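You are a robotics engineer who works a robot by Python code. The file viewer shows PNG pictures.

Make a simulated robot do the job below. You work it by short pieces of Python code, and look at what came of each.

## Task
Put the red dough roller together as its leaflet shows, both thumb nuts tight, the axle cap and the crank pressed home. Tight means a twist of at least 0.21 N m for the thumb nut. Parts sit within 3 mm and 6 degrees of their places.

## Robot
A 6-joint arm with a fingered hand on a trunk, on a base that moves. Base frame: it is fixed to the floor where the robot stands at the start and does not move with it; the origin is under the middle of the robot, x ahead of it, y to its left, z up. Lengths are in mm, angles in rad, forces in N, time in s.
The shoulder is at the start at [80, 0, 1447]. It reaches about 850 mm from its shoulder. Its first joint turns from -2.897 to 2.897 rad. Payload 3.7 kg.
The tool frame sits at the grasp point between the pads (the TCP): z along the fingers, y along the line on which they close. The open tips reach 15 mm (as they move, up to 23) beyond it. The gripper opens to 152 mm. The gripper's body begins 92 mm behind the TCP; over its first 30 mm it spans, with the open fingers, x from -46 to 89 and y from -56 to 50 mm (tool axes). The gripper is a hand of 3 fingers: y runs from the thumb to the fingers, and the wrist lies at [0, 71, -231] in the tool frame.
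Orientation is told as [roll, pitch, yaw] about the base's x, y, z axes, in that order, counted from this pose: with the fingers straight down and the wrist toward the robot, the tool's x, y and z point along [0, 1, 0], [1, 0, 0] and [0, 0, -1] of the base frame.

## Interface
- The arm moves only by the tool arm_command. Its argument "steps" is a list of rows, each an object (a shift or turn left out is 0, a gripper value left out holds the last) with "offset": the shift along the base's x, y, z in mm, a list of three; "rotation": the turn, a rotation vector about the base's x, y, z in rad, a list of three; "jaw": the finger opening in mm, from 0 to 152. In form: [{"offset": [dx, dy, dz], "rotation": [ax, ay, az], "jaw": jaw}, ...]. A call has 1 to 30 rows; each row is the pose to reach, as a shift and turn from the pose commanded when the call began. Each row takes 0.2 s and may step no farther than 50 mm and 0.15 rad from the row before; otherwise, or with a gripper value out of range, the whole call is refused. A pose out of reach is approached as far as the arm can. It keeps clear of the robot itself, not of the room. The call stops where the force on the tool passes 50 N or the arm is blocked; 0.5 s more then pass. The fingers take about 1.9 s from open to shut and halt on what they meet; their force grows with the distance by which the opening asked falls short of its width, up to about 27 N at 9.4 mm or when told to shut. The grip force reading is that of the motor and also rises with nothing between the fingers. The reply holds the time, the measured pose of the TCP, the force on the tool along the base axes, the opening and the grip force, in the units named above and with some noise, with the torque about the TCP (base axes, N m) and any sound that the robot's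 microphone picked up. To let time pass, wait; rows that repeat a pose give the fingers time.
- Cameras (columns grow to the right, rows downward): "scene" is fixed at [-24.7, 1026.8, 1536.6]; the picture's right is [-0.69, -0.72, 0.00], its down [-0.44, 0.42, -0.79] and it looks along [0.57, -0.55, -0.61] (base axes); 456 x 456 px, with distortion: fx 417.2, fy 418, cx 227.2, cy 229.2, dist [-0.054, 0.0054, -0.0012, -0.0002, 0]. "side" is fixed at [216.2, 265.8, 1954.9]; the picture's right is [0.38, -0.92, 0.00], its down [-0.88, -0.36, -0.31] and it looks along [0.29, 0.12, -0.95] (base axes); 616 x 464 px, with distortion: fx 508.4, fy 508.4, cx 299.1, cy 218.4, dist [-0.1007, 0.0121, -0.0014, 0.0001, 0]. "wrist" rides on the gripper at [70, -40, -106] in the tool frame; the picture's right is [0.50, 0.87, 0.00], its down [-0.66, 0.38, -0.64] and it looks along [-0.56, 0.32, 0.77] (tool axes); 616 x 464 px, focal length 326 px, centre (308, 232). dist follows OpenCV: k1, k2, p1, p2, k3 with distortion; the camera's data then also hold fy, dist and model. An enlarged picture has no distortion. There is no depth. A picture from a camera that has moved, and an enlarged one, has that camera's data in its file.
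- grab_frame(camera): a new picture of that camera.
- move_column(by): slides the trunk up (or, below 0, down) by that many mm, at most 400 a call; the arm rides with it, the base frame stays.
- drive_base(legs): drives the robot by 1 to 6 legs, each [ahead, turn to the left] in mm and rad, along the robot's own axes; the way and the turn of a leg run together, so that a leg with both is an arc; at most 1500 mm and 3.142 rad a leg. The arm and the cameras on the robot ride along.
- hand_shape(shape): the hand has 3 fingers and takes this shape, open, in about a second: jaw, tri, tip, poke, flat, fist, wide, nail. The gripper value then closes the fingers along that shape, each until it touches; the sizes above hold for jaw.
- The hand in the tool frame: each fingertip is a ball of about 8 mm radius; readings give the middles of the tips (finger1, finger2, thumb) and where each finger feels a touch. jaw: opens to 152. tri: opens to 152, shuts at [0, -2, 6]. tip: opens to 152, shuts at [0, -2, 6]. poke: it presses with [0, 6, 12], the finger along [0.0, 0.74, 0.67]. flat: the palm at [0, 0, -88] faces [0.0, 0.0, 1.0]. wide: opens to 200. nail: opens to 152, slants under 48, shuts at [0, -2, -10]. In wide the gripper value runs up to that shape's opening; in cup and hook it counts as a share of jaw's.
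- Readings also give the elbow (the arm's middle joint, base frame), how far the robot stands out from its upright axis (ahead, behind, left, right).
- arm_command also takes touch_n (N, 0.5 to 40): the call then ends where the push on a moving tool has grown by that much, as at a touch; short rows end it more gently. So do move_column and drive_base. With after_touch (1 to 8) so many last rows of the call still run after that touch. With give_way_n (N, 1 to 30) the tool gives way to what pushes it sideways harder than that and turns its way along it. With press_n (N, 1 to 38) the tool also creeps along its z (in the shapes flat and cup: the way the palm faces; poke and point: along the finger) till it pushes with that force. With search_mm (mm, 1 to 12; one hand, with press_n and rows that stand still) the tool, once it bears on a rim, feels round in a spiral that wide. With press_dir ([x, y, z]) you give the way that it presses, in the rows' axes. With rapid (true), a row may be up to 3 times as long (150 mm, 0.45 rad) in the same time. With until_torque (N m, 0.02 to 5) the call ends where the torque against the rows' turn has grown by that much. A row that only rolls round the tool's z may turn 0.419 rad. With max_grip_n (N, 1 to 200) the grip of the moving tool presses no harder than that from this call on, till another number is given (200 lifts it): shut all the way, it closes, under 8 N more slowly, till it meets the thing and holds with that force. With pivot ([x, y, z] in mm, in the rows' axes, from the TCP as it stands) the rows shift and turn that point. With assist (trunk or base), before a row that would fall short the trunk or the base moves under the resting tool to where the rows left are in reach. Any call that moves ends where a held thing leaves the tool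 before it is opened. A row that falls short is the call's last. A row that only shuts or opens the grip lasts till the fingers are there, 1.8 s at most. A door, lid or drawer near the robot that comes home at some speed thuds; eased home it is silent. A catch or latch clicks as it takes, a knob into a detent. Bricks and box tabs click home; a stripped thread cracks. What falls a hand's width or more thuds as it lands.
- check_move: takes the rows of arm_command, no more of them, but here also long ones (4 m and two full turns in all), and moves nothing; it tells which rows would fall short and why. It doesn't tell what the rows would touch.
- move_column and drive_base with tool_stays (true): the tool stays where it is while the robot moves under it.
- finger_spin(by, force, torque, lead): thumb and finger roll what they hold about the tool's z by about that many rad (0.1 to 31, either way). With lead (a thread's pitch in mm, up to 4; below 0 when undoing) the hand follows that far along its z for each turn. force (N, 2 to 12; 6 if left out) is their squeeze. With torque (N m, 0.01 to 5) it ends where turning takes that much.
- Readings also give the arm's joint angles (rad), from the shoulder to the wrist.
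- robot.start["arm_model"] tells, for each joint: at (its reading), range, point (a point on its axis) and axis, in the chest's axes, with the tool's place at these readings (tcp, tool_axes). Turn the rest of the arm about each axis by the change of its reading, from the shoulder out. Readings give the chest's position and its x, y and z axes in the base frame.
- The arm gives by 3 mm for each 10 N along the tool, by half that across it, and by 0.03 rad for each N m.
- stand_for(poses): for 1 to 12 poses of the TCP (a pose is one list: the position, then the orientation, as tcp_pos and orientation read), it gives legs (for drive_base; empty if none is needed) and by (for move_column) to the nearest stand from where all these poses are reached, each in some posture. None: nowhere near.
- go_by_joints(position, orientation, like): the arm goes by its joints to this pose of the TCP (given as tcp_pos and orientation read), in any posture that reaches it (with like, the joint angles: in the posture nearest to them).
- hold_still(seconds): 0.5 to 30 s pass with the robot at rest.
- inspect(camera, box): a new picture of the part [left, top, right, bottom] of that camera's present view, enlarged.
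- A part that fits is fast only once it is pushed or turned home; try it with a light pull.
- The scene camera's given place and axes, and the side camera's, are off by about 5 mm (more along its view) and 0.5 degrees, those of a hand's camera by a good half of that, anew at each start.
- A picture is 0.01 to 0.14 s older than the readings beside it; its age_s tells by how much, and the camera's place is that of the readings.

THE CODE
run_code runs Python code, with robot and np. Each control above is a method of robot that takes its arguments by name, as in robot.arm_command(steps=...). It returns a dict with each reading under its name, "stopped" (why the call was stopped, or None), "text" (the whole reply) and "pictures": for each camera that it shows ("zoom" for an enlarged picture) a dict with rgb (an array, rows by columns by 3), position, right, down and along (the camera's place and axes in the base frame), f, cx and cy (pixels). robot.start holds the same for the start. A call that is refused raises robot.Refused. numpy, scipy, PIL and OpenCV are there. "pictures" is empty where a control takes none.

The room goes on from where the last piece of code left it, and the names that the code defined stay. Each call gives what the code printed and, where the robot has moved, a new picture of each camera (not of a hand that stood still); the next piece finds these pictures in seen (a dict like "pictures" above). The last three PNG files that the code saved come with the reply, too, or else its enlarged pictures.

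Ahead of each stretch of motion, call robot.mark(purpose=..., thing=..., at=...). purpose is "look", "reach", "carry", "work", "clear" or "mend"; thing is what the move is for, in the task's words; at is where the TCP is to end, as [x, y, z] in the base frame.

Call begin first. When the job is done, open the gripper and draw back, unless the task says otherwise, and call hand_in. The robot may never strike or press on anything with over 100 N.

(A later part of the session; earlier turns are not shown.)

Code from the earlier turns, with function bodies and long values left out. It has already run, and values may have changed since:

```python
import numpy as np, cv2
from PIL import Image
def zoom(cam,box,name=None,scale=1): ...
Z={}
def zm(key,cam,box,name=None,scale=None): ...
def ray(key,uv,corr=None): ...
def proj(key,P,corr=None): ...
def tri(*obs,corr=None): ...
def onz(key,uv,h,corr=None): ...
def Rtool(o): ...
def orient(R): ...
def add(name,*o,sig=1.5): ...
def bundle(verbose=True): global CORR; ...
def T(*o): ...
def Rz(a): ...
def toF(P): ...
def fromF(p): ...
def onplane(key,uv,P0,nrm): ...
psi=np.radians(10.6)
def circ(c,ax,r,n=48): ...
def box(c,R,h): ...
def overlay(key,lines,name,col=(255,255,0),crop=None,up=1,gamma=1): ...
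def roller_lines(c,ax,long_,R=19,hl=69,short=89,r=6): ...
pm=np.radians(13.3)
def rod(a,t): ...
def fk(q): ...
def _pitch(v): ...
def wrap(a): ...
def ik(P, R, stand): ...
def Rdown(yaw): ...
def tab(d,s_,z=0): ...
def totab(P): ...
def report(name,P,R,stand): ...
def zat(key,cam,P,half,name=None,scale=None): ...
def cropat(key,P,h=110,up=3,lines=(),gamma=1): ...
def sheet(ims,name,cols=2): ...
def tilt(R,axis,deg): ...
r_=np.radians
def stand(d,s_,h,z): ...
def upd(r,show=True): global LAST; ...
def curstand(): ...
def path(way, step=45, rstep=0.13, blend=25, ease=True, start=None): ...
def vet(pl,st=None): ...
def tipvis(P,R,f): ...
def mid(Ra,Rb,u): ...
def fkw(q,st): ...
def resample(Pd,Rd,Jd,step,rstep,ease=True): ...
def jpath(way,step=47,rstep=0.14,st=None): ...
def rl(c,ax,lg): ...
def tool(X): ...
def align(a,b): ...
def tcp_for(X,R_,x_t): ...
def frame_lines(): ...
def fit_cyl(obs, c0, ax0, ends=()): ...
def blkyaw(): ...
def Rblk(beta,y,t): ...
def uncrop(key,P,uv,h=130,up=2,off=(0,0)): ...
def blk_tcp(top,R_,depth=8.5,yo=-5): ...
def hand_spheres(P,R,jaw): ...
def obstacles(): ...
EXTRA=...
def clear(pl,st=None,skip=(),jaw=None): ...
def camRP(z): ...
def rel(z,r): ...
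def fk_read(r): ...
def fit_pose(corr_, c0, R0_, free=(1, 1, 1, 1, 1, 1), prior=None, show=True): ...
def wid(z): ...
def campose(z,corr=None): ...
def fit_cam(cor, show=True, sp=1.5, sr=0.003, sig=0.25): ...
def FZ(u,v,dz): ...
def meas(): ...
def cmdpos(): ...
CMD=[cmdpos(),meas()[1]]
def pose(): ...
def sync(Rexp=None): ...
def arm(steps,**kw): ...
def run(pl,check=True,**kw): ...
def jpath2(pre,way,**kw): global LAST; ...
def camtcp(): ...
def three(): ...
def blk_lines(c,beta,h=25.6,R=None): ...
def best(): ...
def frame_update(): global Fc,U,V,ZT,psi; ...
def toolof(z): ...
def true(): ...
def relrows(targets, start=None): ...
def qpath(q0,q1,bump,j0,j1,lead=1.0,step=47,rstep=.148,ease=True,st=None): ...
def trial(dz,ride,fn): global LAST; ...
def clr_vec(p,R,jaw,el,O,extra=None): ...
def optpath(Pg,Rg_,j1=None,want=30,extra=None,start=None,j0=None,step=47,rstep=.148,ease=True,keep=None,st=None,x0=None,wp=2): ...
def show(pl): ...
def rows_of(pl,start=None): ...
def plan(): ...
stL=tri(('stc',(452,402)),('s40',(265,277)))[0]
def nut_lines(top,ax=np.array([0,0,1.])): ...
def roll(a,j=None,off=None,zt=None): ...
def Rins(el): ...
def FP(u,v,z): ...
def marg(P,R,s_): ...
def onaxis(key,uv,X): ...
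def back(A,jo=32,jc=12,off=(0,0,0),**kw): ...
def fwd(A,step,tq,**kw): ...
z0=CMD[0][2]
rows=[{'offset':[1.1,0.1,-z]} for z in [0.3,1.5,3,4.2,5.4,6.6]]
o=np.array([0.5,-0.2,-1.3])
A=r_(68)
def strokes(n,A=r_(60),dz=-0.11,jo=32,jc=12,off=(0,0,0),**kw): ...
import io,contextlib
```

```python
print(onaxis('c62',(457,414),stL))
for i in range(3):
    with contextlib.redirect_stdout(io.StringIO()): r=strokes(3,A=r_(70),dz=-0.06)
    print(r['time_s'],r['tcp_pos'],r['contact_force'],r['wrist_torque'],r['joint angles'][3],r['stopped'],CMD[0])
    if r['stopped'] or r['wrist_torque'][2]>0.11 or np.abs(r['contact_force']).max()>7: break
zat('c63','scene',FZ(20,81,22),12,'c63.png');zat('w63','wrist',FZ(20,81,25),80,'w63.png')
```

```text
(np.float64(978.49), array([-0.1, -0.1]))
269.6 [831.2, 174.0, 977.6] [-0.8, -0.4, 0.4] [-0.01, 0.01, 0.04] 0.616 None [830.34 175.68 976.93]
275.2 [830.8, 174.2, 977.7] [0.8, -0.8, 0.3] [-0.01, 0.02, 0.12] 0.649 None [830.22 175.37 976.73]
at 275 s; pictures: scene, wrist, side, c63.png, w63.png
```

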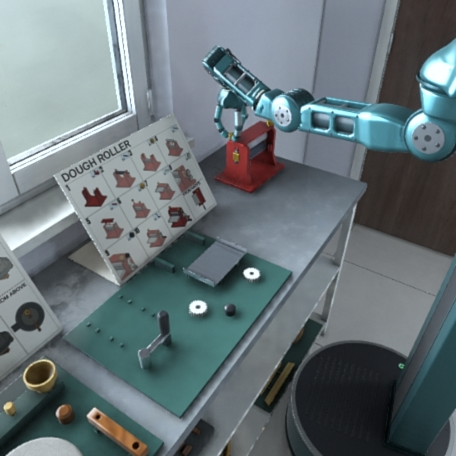

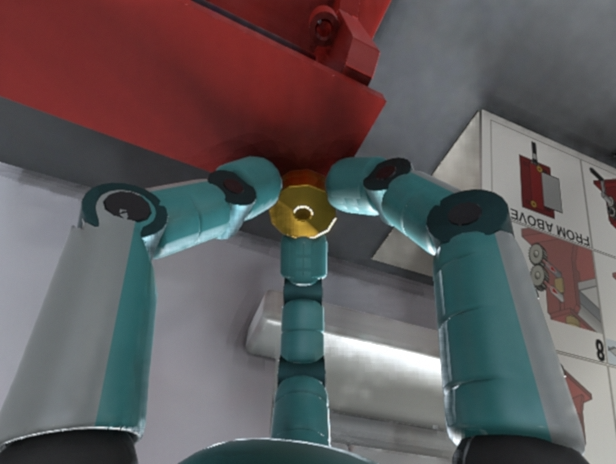

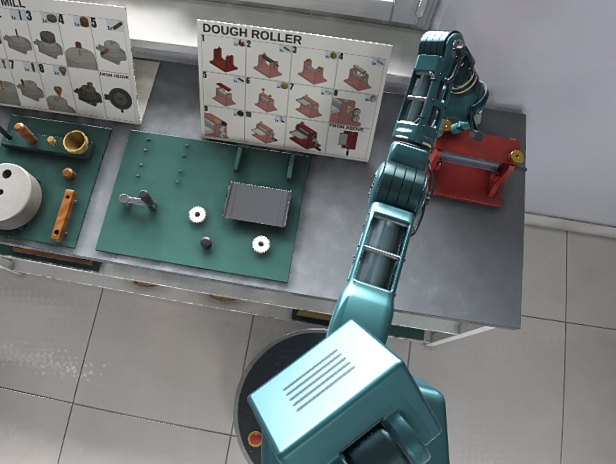

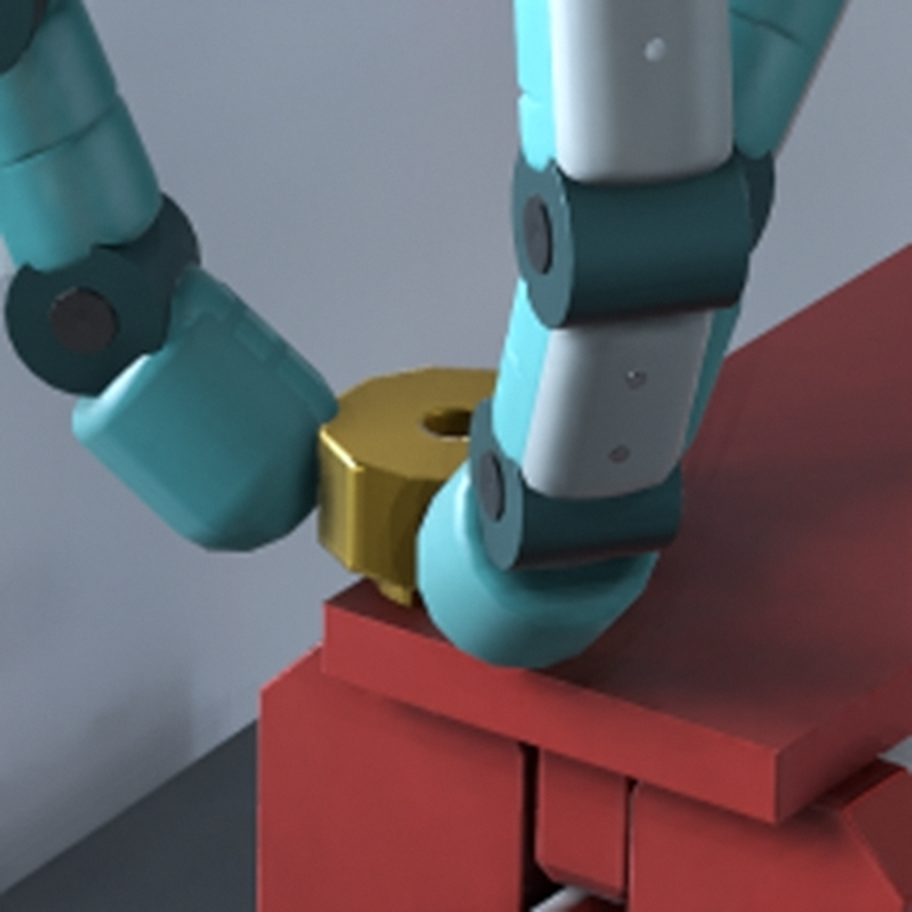

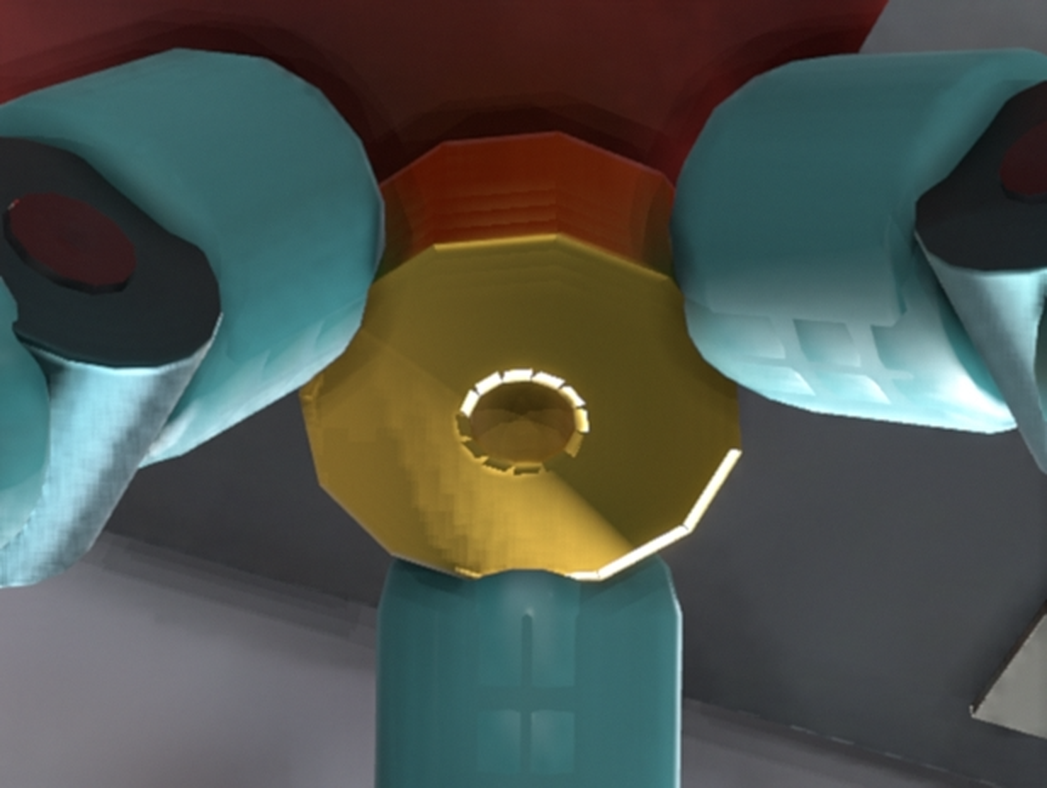

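```python
print(onaxis('c63',(457,424),stL))
r=back(r_(66),jc=0,max_grip_n=20)
r=fwd(0.82,0.06,0.33)
print(r['text'][:300])
zat('w64','wrist',FZ(20,81,25),80,'w64.png');zat('c64','scene',FZ(20,81,22),12,'c64.png')
```

```text
(np.float64(977.41), array([-0.11, -0.11]))
t 276.8 tcp [830.1, 176.7, 976.8] o [0.004, 0.001, 2.789] F [0.6, -0.7, -0.4] T [0.0, -0.02, 0.0] w 21.1 gf 20.1 
  tips [[17.3, 10.1, 6.2], [-16.7, 10.5, 6.3], [-0.7, -19.8, 7.1]] q [0.414, 1.047, 0.0, 1.248, -0.22, -1.625, -2.89] chest z 1201.0 
  stopped: None {'touch': [[10.8, 7.8, 6.3], [-12.1, 7.3, 6.1], [0.3, -13.5, 7.4]], "joints allow a turn about the tool's z of": [1.222, 0.0]}
  cmd [830.51 175.57 977.07] meas-cmd [-0.41  1.13 -0.27]
t 281.5 tcp [830.5, 175.1, 975.5] o [0.0, -0.001, 1.98] F [0.7, 2.0, 0.8] T [0.01, -0.02, 0.28] w 22.2 gf 19.7 
  tips [[15.9, 7.8, 6.0], [-16.6, 9.2, 5.2], [0.3, -18.3, 6.2]] q [0.346, 1.182, 0.0, 0.929, -0.665, -1.775, -2.173] chest z 1200.7 
  stopped: None {'touch': [[12.3, 7.0, 6.4], [-12.9, 6.0, 6.3], [1.0, -13.5, 6.8]], "joints allow a turn about the tool's z of": [0.349, -0.873]}
  cmd [830.04 175.74 976.67] meas-cmd [ 0.46 -0.64 -1.17]
time_s: 281.5
tcp_pos: [830.5, 175.1, 975.5]
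orientation: [0.0, -0.001, 1.98]
contact_force: [0.7, 2.0, 0.8]
wrist_torque: [0.01, -0.02, 0.28]
gripper_width: 22.2
grip_force: 19.7
shape: tip
fingertips: [[15.9, 7.8, 6.0], [-16.6, 9.2, 5.2], [0.3, -18.3, 6.2]]
touch: [[12.3, 7.0, 6.4], [-12.9, 6.0, 6
at 281 s; pictures: scene, wrist, side, w64.png, c64.png
```

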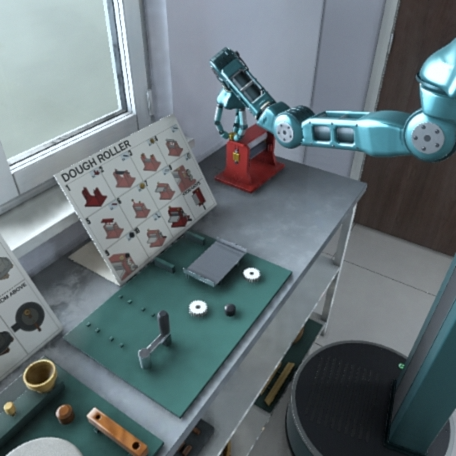

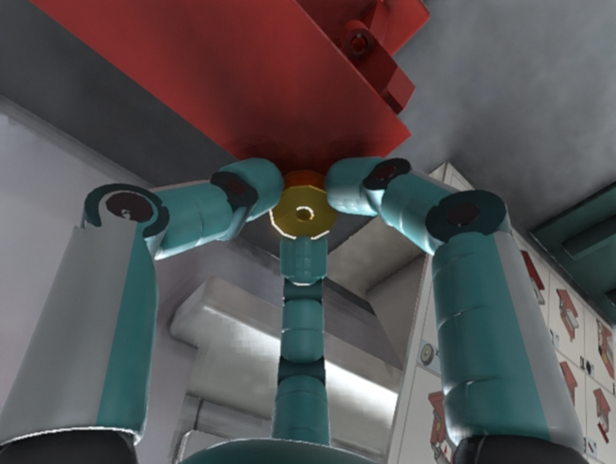

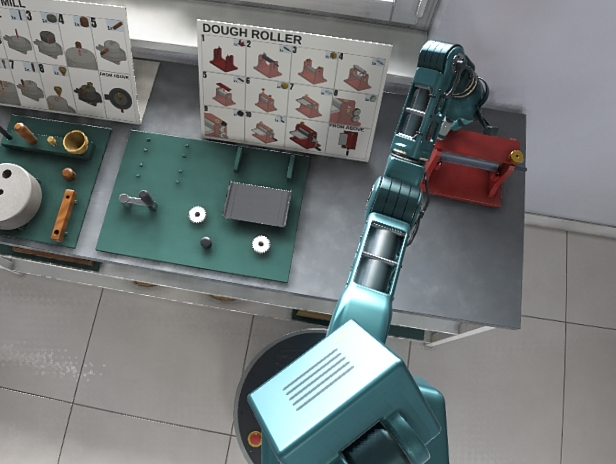

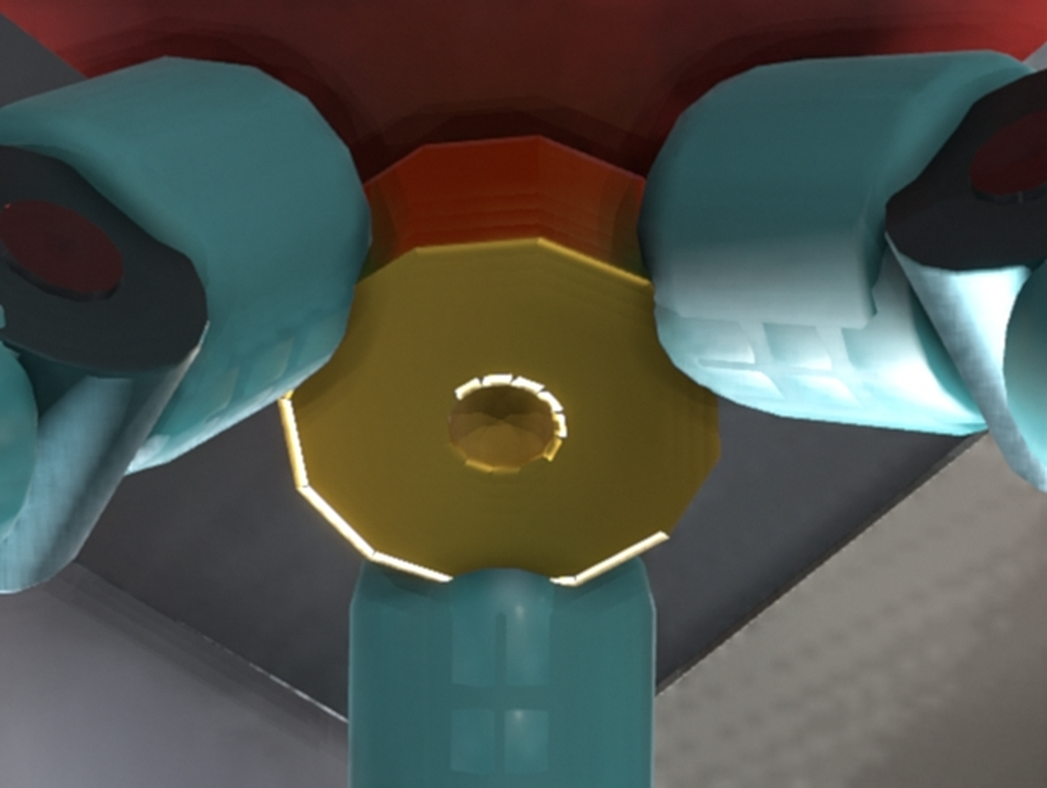

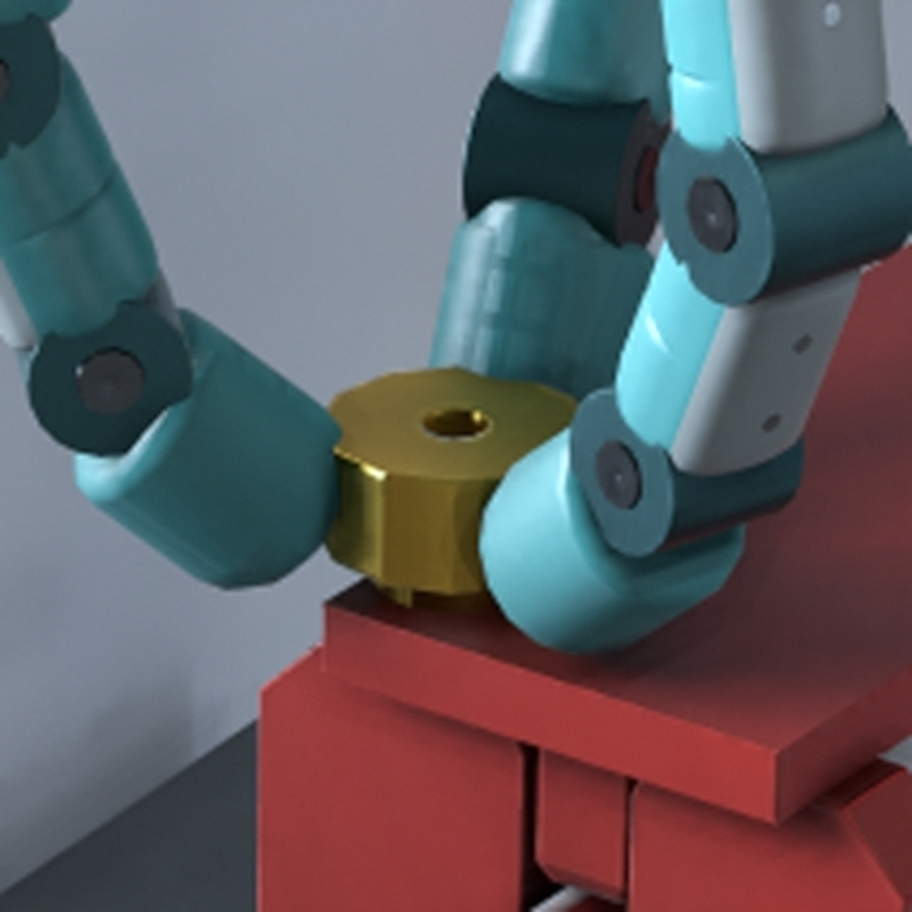

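```python
tc=tab(183,367.6,835)
zat('ts','side',tc,50,'ts.png'); zat('tc','scene',tc,42,'tc.png'); Image.fromarray(Z['wT']['big']).save('wT.png')
```

```text
at 281 s; pictures: ts.png, tc.png, wT.png
```

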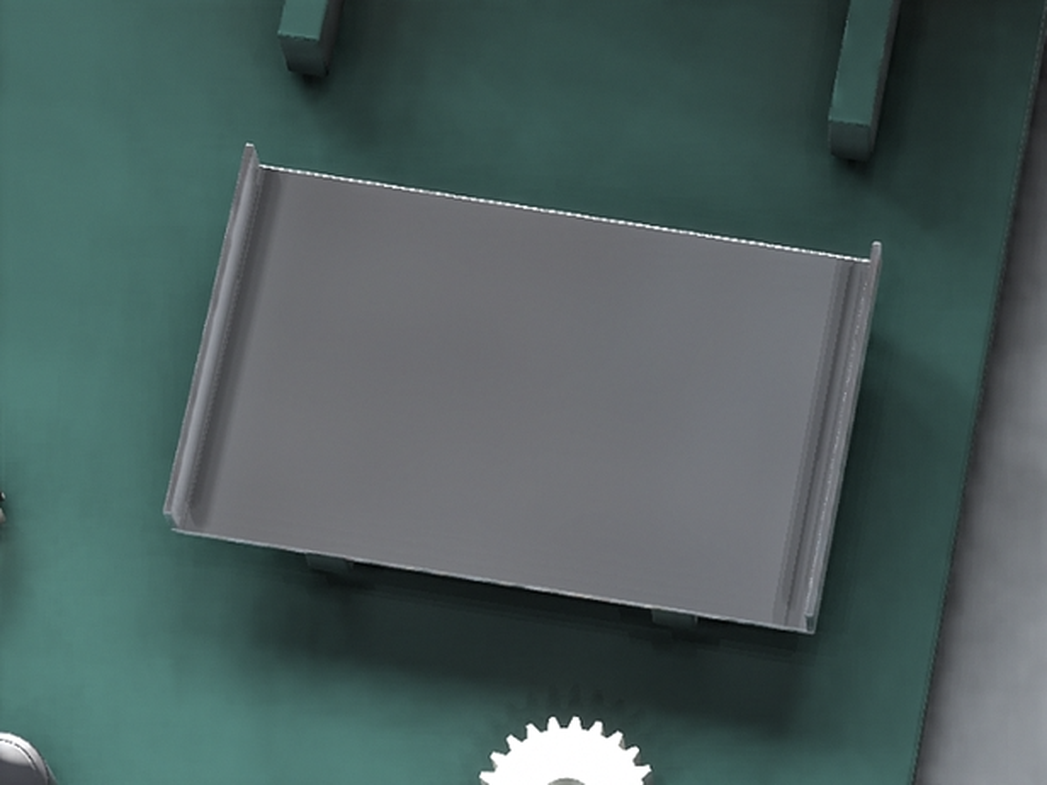

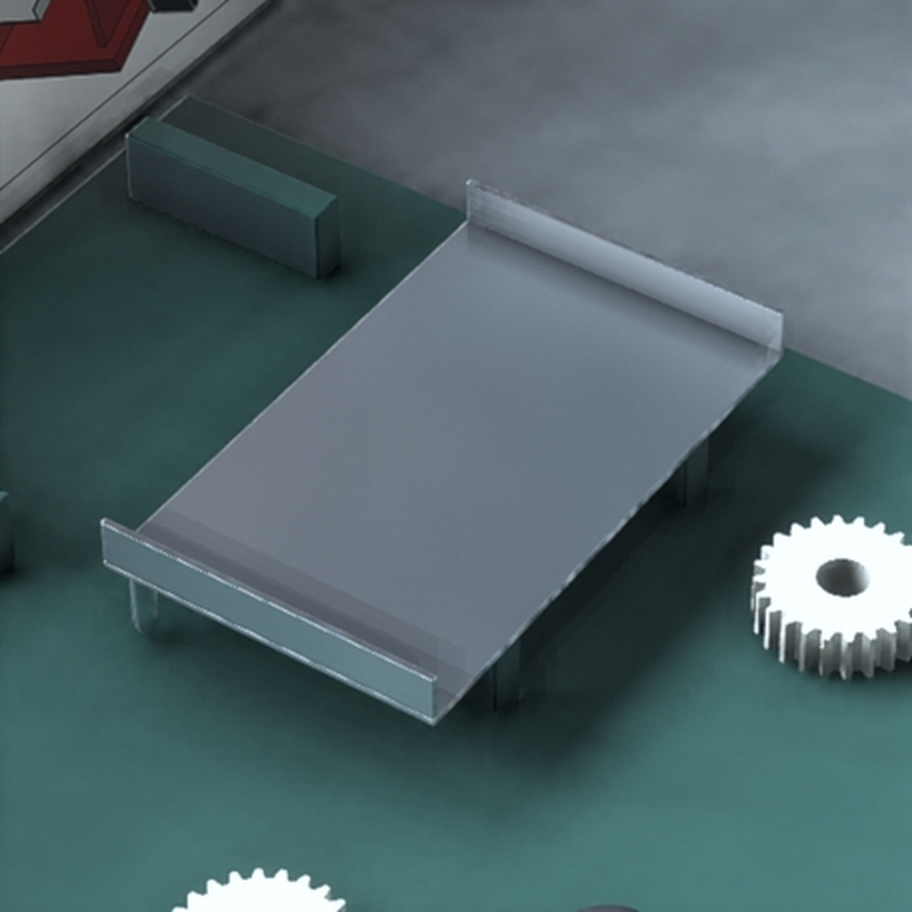

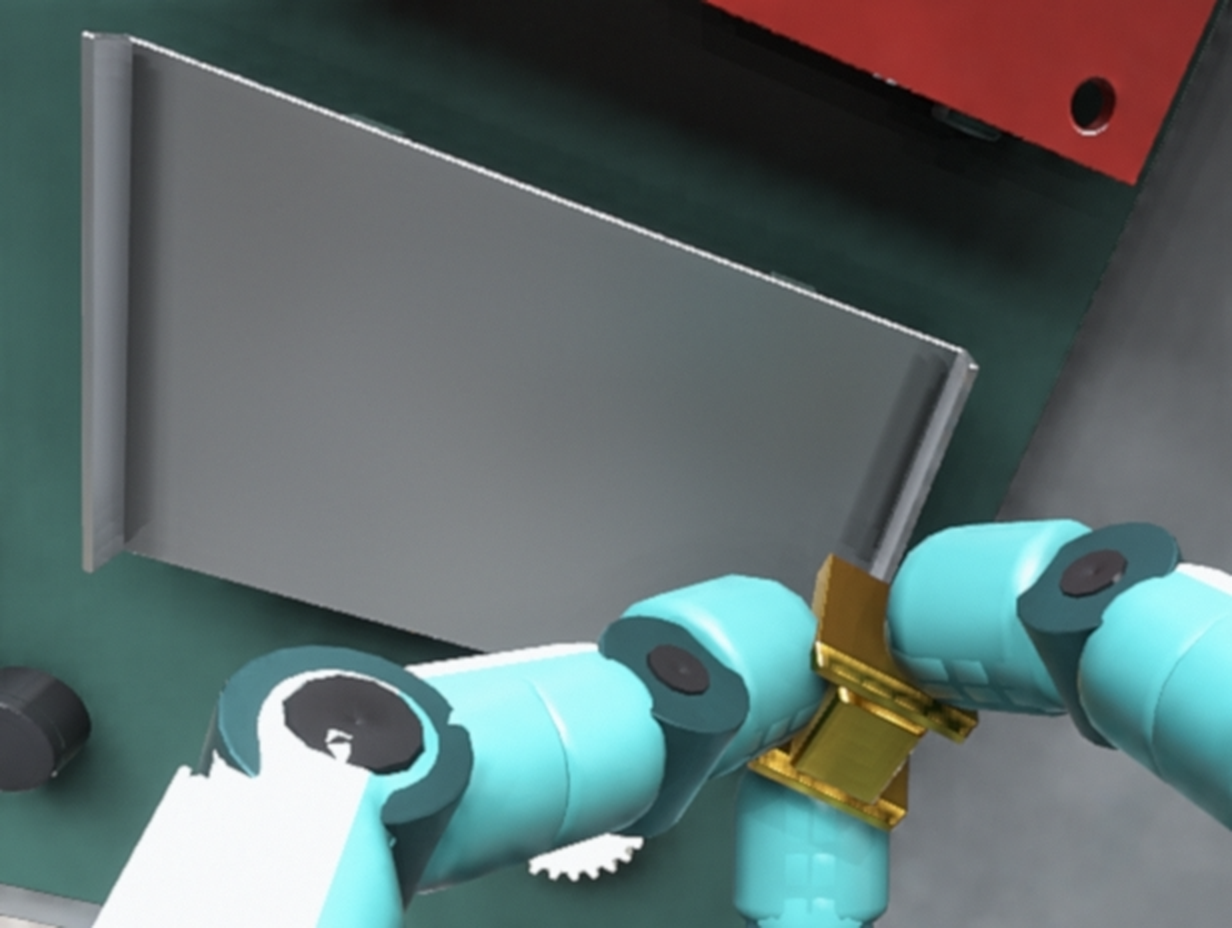

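```python
zm('l7','side',[280,82,385,125],'l7.png'); zm('l9','side',[200,102,290,152],'l9.png'); zm('l11','side',[280,115,375,163],'l11.png')
```

```text
at 281 s; pictures: l7.png, l9.png, l11.png
```

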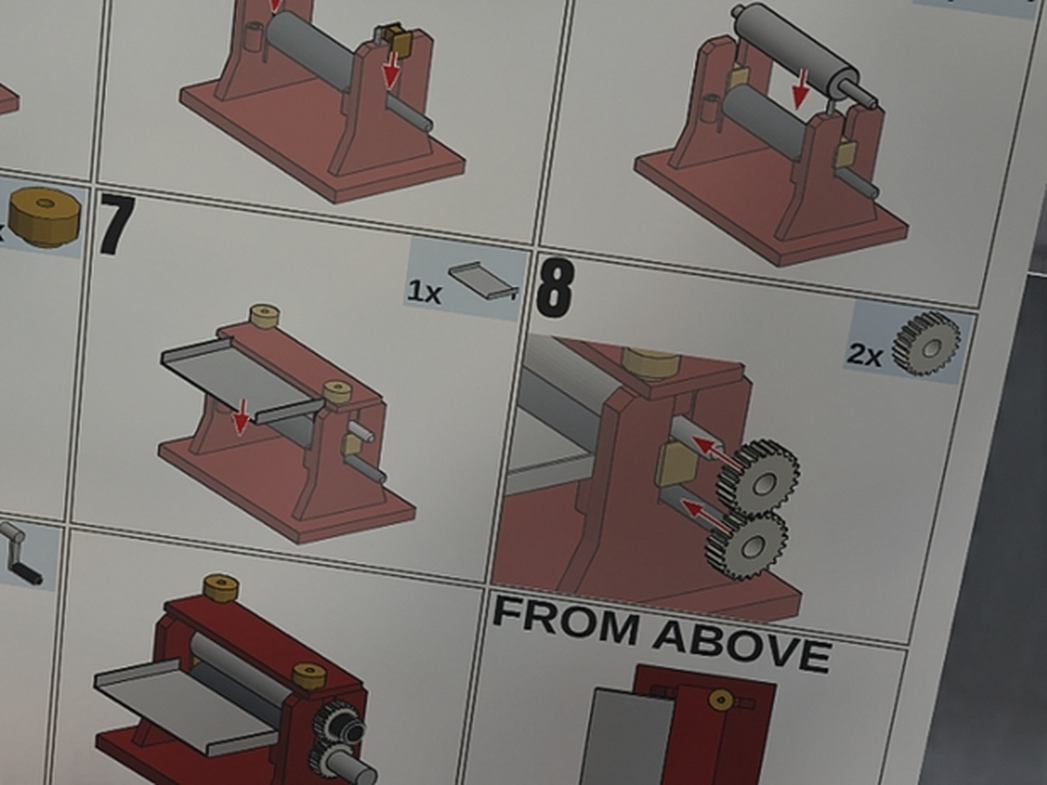

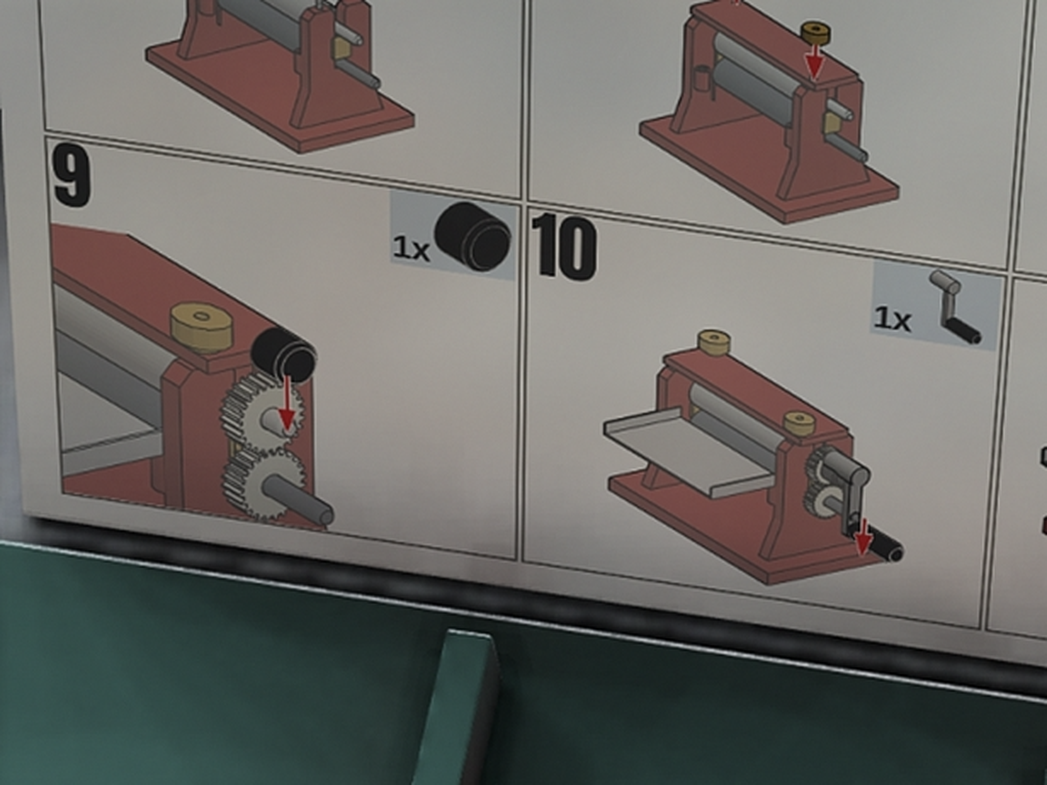

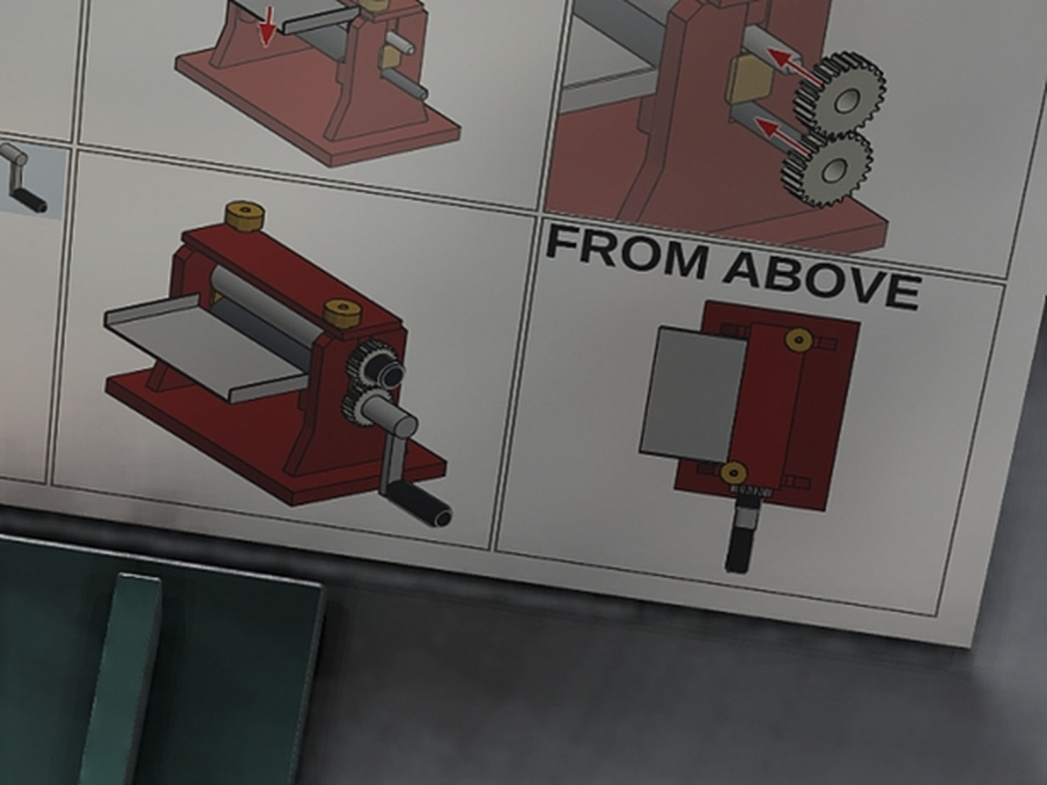

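```python
tp={}
for nme,a,b in [('BLt',(249,145),(104,520)),('BRt',(877,242),(471,180)),('FLt',(167,513),(434,677)),('FRt',(811,615),(782,314)),('FLb',(173,531),(434,722)),('FRb',(813,632),(782,358))]:
    tp[nme],e=tri(('ts',a),('tc',b)); print(nme,tp[nme],totab(tp[nme]),e)
zat('pinL','scene',tab(221,436,825),9,'pinL.png'); zat('tFL','scene',tab(140,441,838),9,'tFL.png')
Image.fromarray(Z['s40']['big'][470:700,130:760]).resize((1260,460),Image.LANCZOS).save('socks.png')
```

```text
BLt [574.56 588.01 847.13] [227.42 440.06 847.13] [0.09, 0.09]
BRt [607.62 446.83 847.28] [227.12 295.06 847.28] [0.06, 0.06]
FLt [487.68 567.58 847.3 ] [138.17 440.17 847.3 ] [0.37, 0.37]
FRt [521.31 426.33 845.91] [138.41 294.97 845.91] [0.34, 0.34]
FLb [487.51 568.03 834.18] [138.11 440.65 834.18] [0.29, 0.29]
FRb [521.26 426.14 832.32] [138.31 294.8  832.32] [0.01, 0.01]
at 281 s; pictures: pinL.png, tFL.png, socks.png
```

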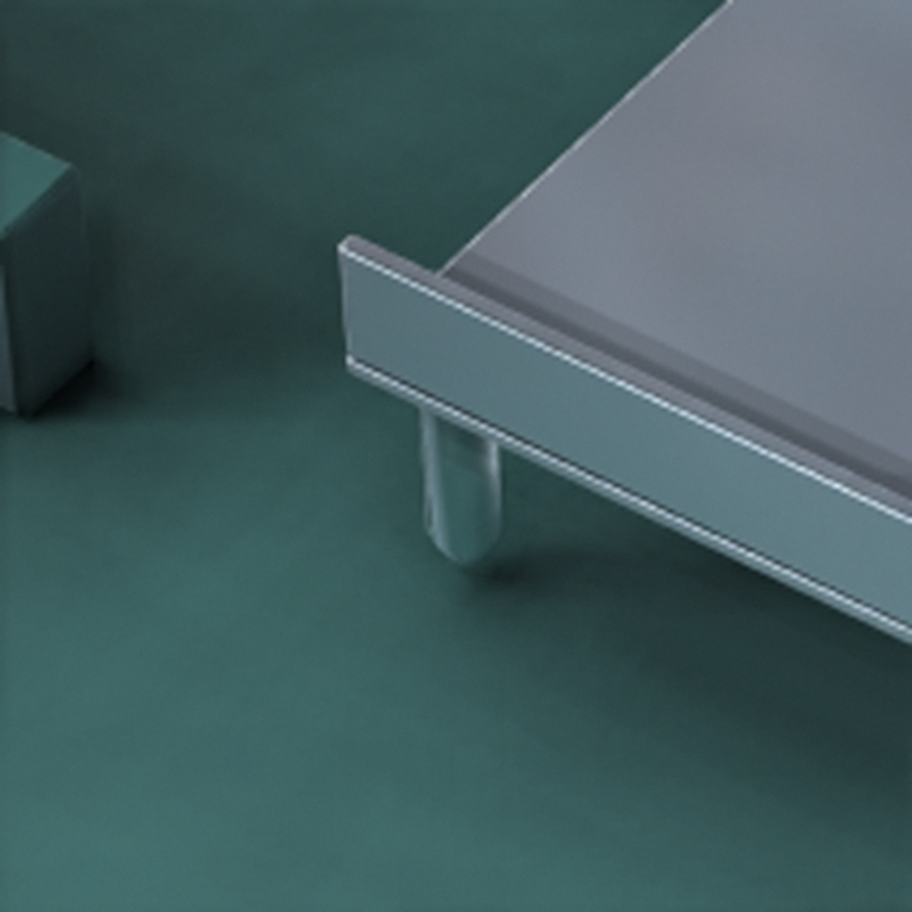

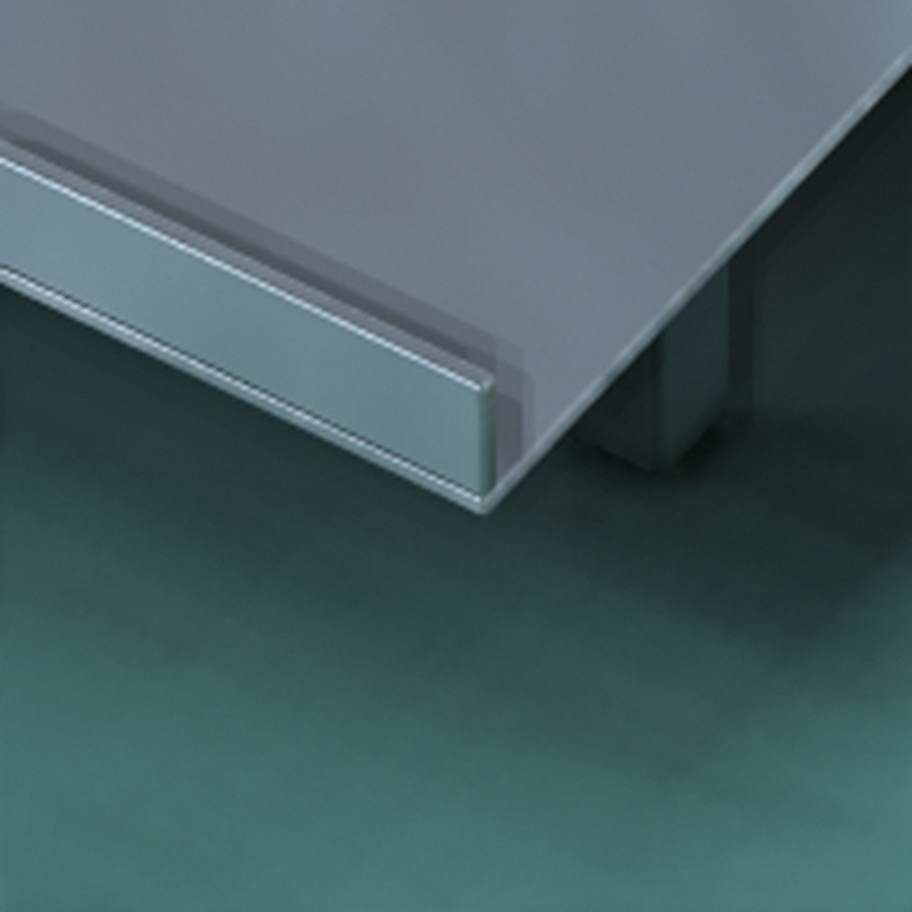

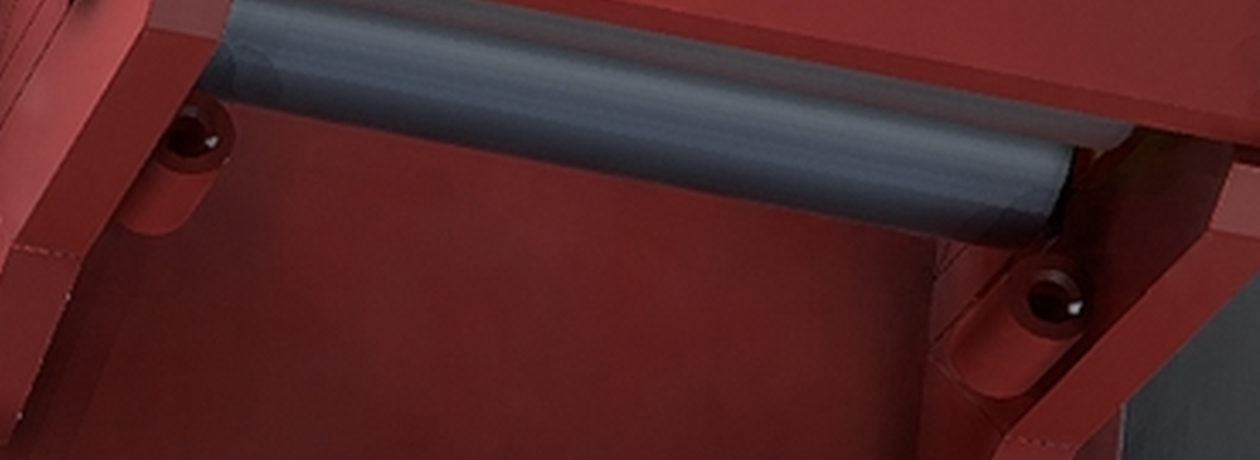

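```python
kR,e=tri(('s40',(658,618.5)),('c56',(659,609))); print(kR,toF(kR),e)
kL=onz('s40',(226.5,538),kR[2]+0.5); print(toF(kL))
for zz in (811,813,815): print(zz,totab(onz('pinL',(464,552),zz)))
Tc=tab(182.8,367.55,833.3)  # centre of the sheet's underside
def tray_lines(c,R):
    c=np.array(c); L=box(c+R@[0,0,1],R,[45,73.5,1])
    for sg in (1,-1):
        L+=box(c+R@[0,sg*72.5,8],R,[45,1,6]); L+=[circ(c+R@[38.3,sg*68.3,z],R[:,2],3) for z in (0,-18)]+[[c+R@[38.3,sg*68.3,-20]]]
    return L
overlay('pinL',tray_lines(Tc,Rz(pm)),'pinL.png'); overlay('ts',tray_lines(Tc,Rz(pm)),'ts.png');overlay('tFL',tray_lines(Tc,Rz(pm)),'tFL.png')
```

```text
[806.43  18.2  897.28] [-31.04 -69.82 897.28] [0.67, 0.67]
[-32.51  67.09 897.78]
811 [222.72 434.29 811.  ]
813 [221.39 435.86 813.  ]
815 [220.07 437.43 815.  ]
at 281 s; pictures: pinL.png, ts.png, tFL.png
```

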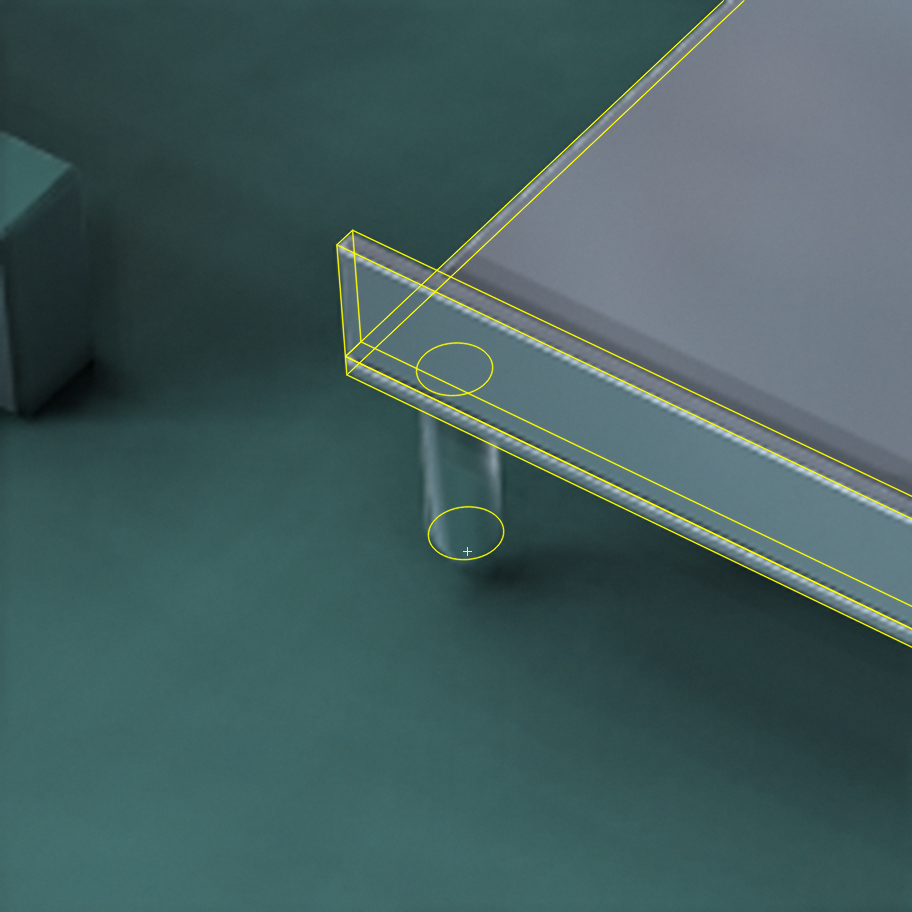

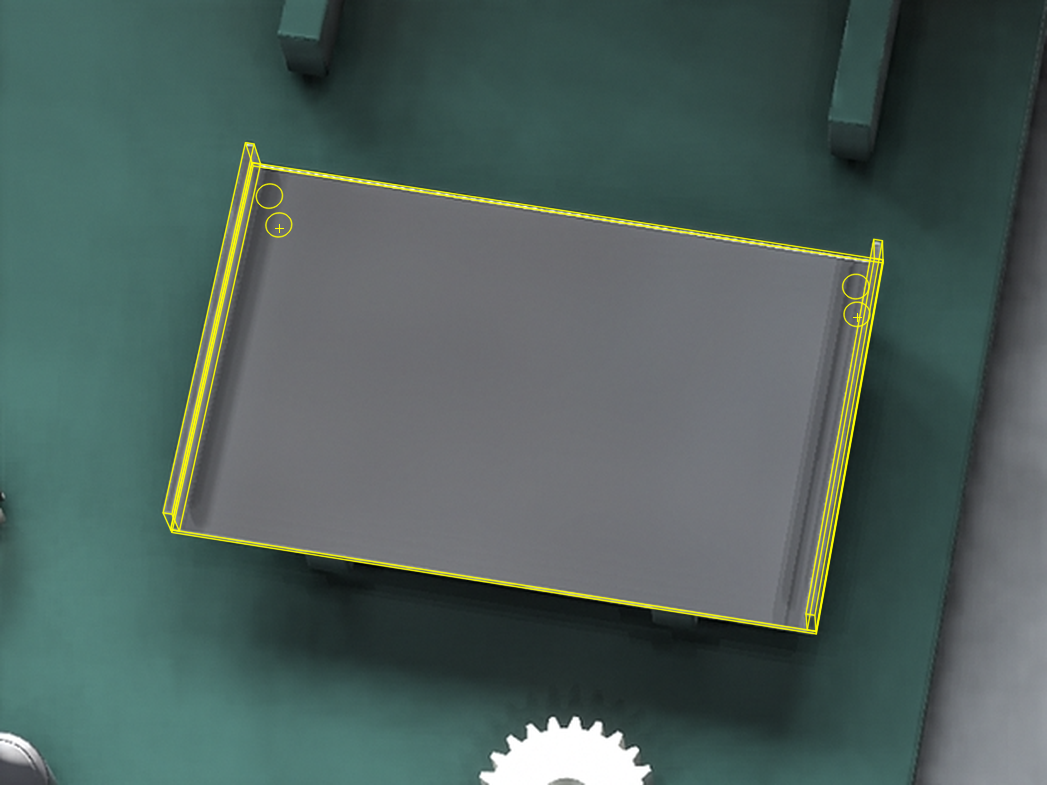

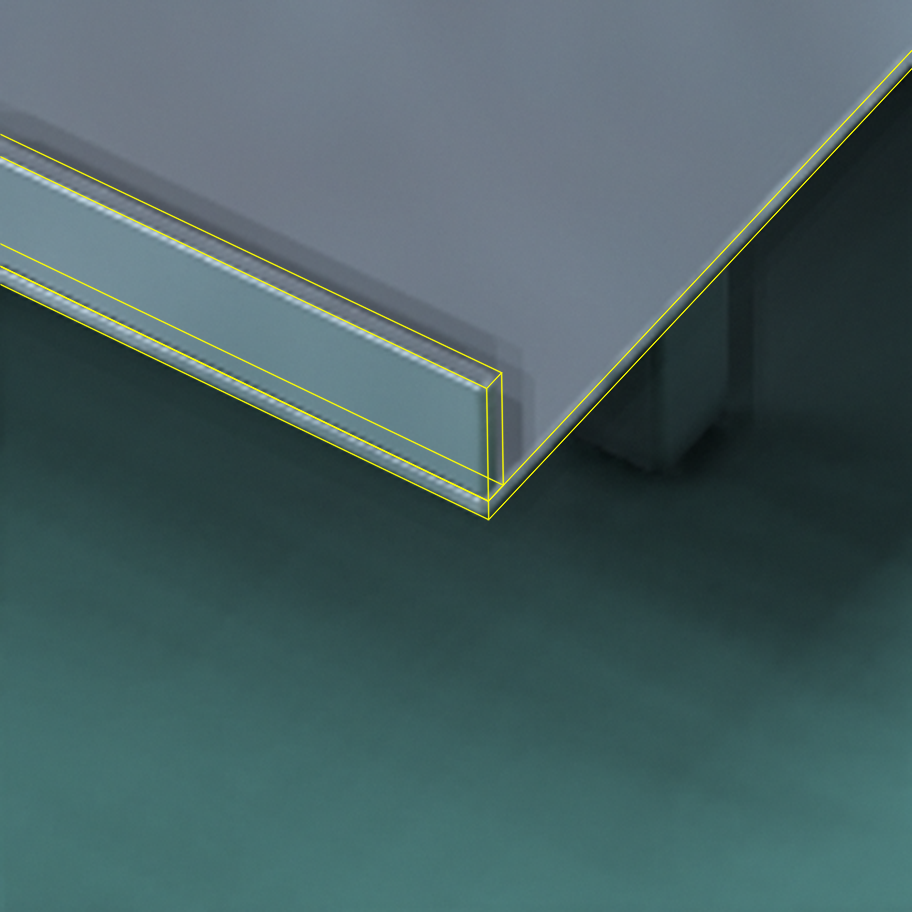

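```python
EXTRA['nutL']=(np.r_[stL[:2],968.9],Rz(psi),[14,14,8.5])
P,R=pose()
clear([(P,R,200)])
Gt=tab(144.8,368.6,841.0); Rt=Rdown(pm+r_(120))
for zc in (1380,1400,1420):
    for dz in (0,25,40): report('%d +%d'%(zc,dz),Gt+[0,0,dz],Rt,curstand()[:3]+(zc,))
```

```text
clear {'topplate': (11, 0, 29)}
1380 +0 D=516 ('q', array([-0.58,  0.35,  1.35, -0.7 , -1.82, -1.49]), 'm 0.19', 'el', array([ -84.,  250., 1071.])) flip m -0.86
1380 +25 D=502 ('q', array([-0.58,  0.35,  1.44, -0.72, -1.89, -1.55]), 'm 0.12', 'el', array([ -83.,  251., 1072.])) flip m -0.93
1380 +40 D=493 ('q', array([-0.58,  0.36,  1.49, -0.73, -1.93, -1.59]), 'm 0.08', 'el', array([ -82.,  252., 1073.])) flip m -0.97
1400 +0 D=528 ('q', array([-0.58,  0.35,  1.27, -0.69, -1.76, -1.43]), 'm 0.25', 'el', array([ -84.,  251., 1092.])) flip m -0.80
1400 +25 D=513 ('q', array([-0.58,  0.35,  1.37, -0.71, -1.83, -1.5 ]), 'm 0.18', 'el', array([ -84.,  250., 1091.])) flip m -0.87
1400 +40 D=505 ('q', array([-0.58,  0.35,  1.43, -0.72, -1.87, -1.54]), 'm 0.13', 'el', array([ -84.,  251., 1092.])) flip m -0.91
1420 +0 D=541 ('q', array([-0.58,  0.36,  1.19, -0.68, -1.7 , -1.38]), 'm 0.31', 'el', array([ -82.,  253., 1113.])) flip m -0.73
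1420 +25 D=525 ('q', array([-0.58,  0.35,  1.3 , -0.69, -1.77, -1.45]), 'm 0.23', 'el', array([ -84.,  251., 1112.])) flip m -0.81
1420 +40 D=516 ('q', array([-0.58,  0.35,  1.35, -0.7 , -1.82, -1.49]), 'm 0.19', 'el', array([ -84.,  250., 1111.])) flip m -0.86
at 281 s; pictures: none, as the robot has not moved
```

```python
r=arm([roll(0.05)])
robot.mark(purpose='clear',thing='second thumb nut',at=list(CMD[0]+[0,0,195]))
r=upd(robot.hand_shape(shape='wide')); sync(CMD[1])
r=upd(robot.move_column(by=195)); sync(CMD[1]); three()
zat('kLs','side',FP(-32,68.3,898),12,'kLs.png'); zat('kRs','side',FP(-32,-68.3,898),12,'kRs.png'); zat('kRc','scene',FP(-32,-68.3,898),8,'kRc.png')
pl=optpath(Gt+[0,0,35],Rt,want=35); show(pl)
```

```text
t 281.9 tcp [830.6, 175.1, 975.6] o [0.001, -0.001, 1.933] F [-1.3, 1.2, 0.6] T [0.0, 0.01, 0.29] w 22.2 gf 20.2 
  tips [[15.9, 7.8, 6.0], [-16.6, 9.2, 5.2], [0.3, -18.3, 6.2]] q [0.342, 1.197, 0.0, 0.89, -0.679, -1.787, -2.126] chest z 1200.7 
  stopped: None {'touch': [[11.7, 6.5, 5.2], [-11.9, 6.3, 6.0], [0.9, -13.7, 5.6]], "joints allow a turn about the tool's z of": [0.349, -0.873]}
  cmd [830.13 175.69 976.67] meas-cmd [ 0.47 -0.59 -1.07]
t 282.8 tcp [830.2, 176.1, 978.6] o [0.0, -0.001, 1.925] F [0.4, 0.0, -0.6] T [-0.05, 0.02, -0.02] w 160.2 gf 0.1 
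  tips [[91.8, 51.6, -5.7], [-90.4, 53.0, -6.1], [0.0, -100.5, -4.9]] q [0.342, 1.203, 0.0, 0.885, -0.682, -1.787, -2.121] chest z 1200.7 
  stopped: None {}
t 286.0 tcp [830.9, 175.0, 1171.6] o [0.0, -0.001, 1.925] F [0.3, -0.2, 0.0] T [0.0, 0.02, -0.02] w 198.7 gf 0.1 
  tips [[95.0, 55.2, -8.8], [-94.9, 54.6, -9.2], [-0.5, -107.9, -10.9]] q [0.342, 1.203, 0.0, 0.881, -0.681, -1.787, -2.119] chest z 1394.6 
  stopped: None {}
  cmd [ 830.09  175.3  1172.3 ] meas-cmd [ 0.81 -0.3  -0.7 ] cam-cmd [-0.94  0.83  0.11] fk-cmd [ 2.14  0.8  -0.28]
rows 13 Dmax 563 joint margin 0.07 max dq 0.19 lowest elbow [ -83.  250. 1086.]
clear {'tray': (18, 12, 29)}
[[ 374.  356.  336.  316.  297.  278.  259.  238.  217.  196.  176.  156.  145.]
 [  -4.   28.   60.   92.  125.  157.  190.  222.  254.  287.  320.  353.  369.]
 [1159. 1132. 1107. 1082. 1057. 1032. 1007.  983.  959.  936.  912.  888.  876.]]
at 286 s; pictures: scene, wrist, side, kLs.png, kRs.png, kRc.png
```

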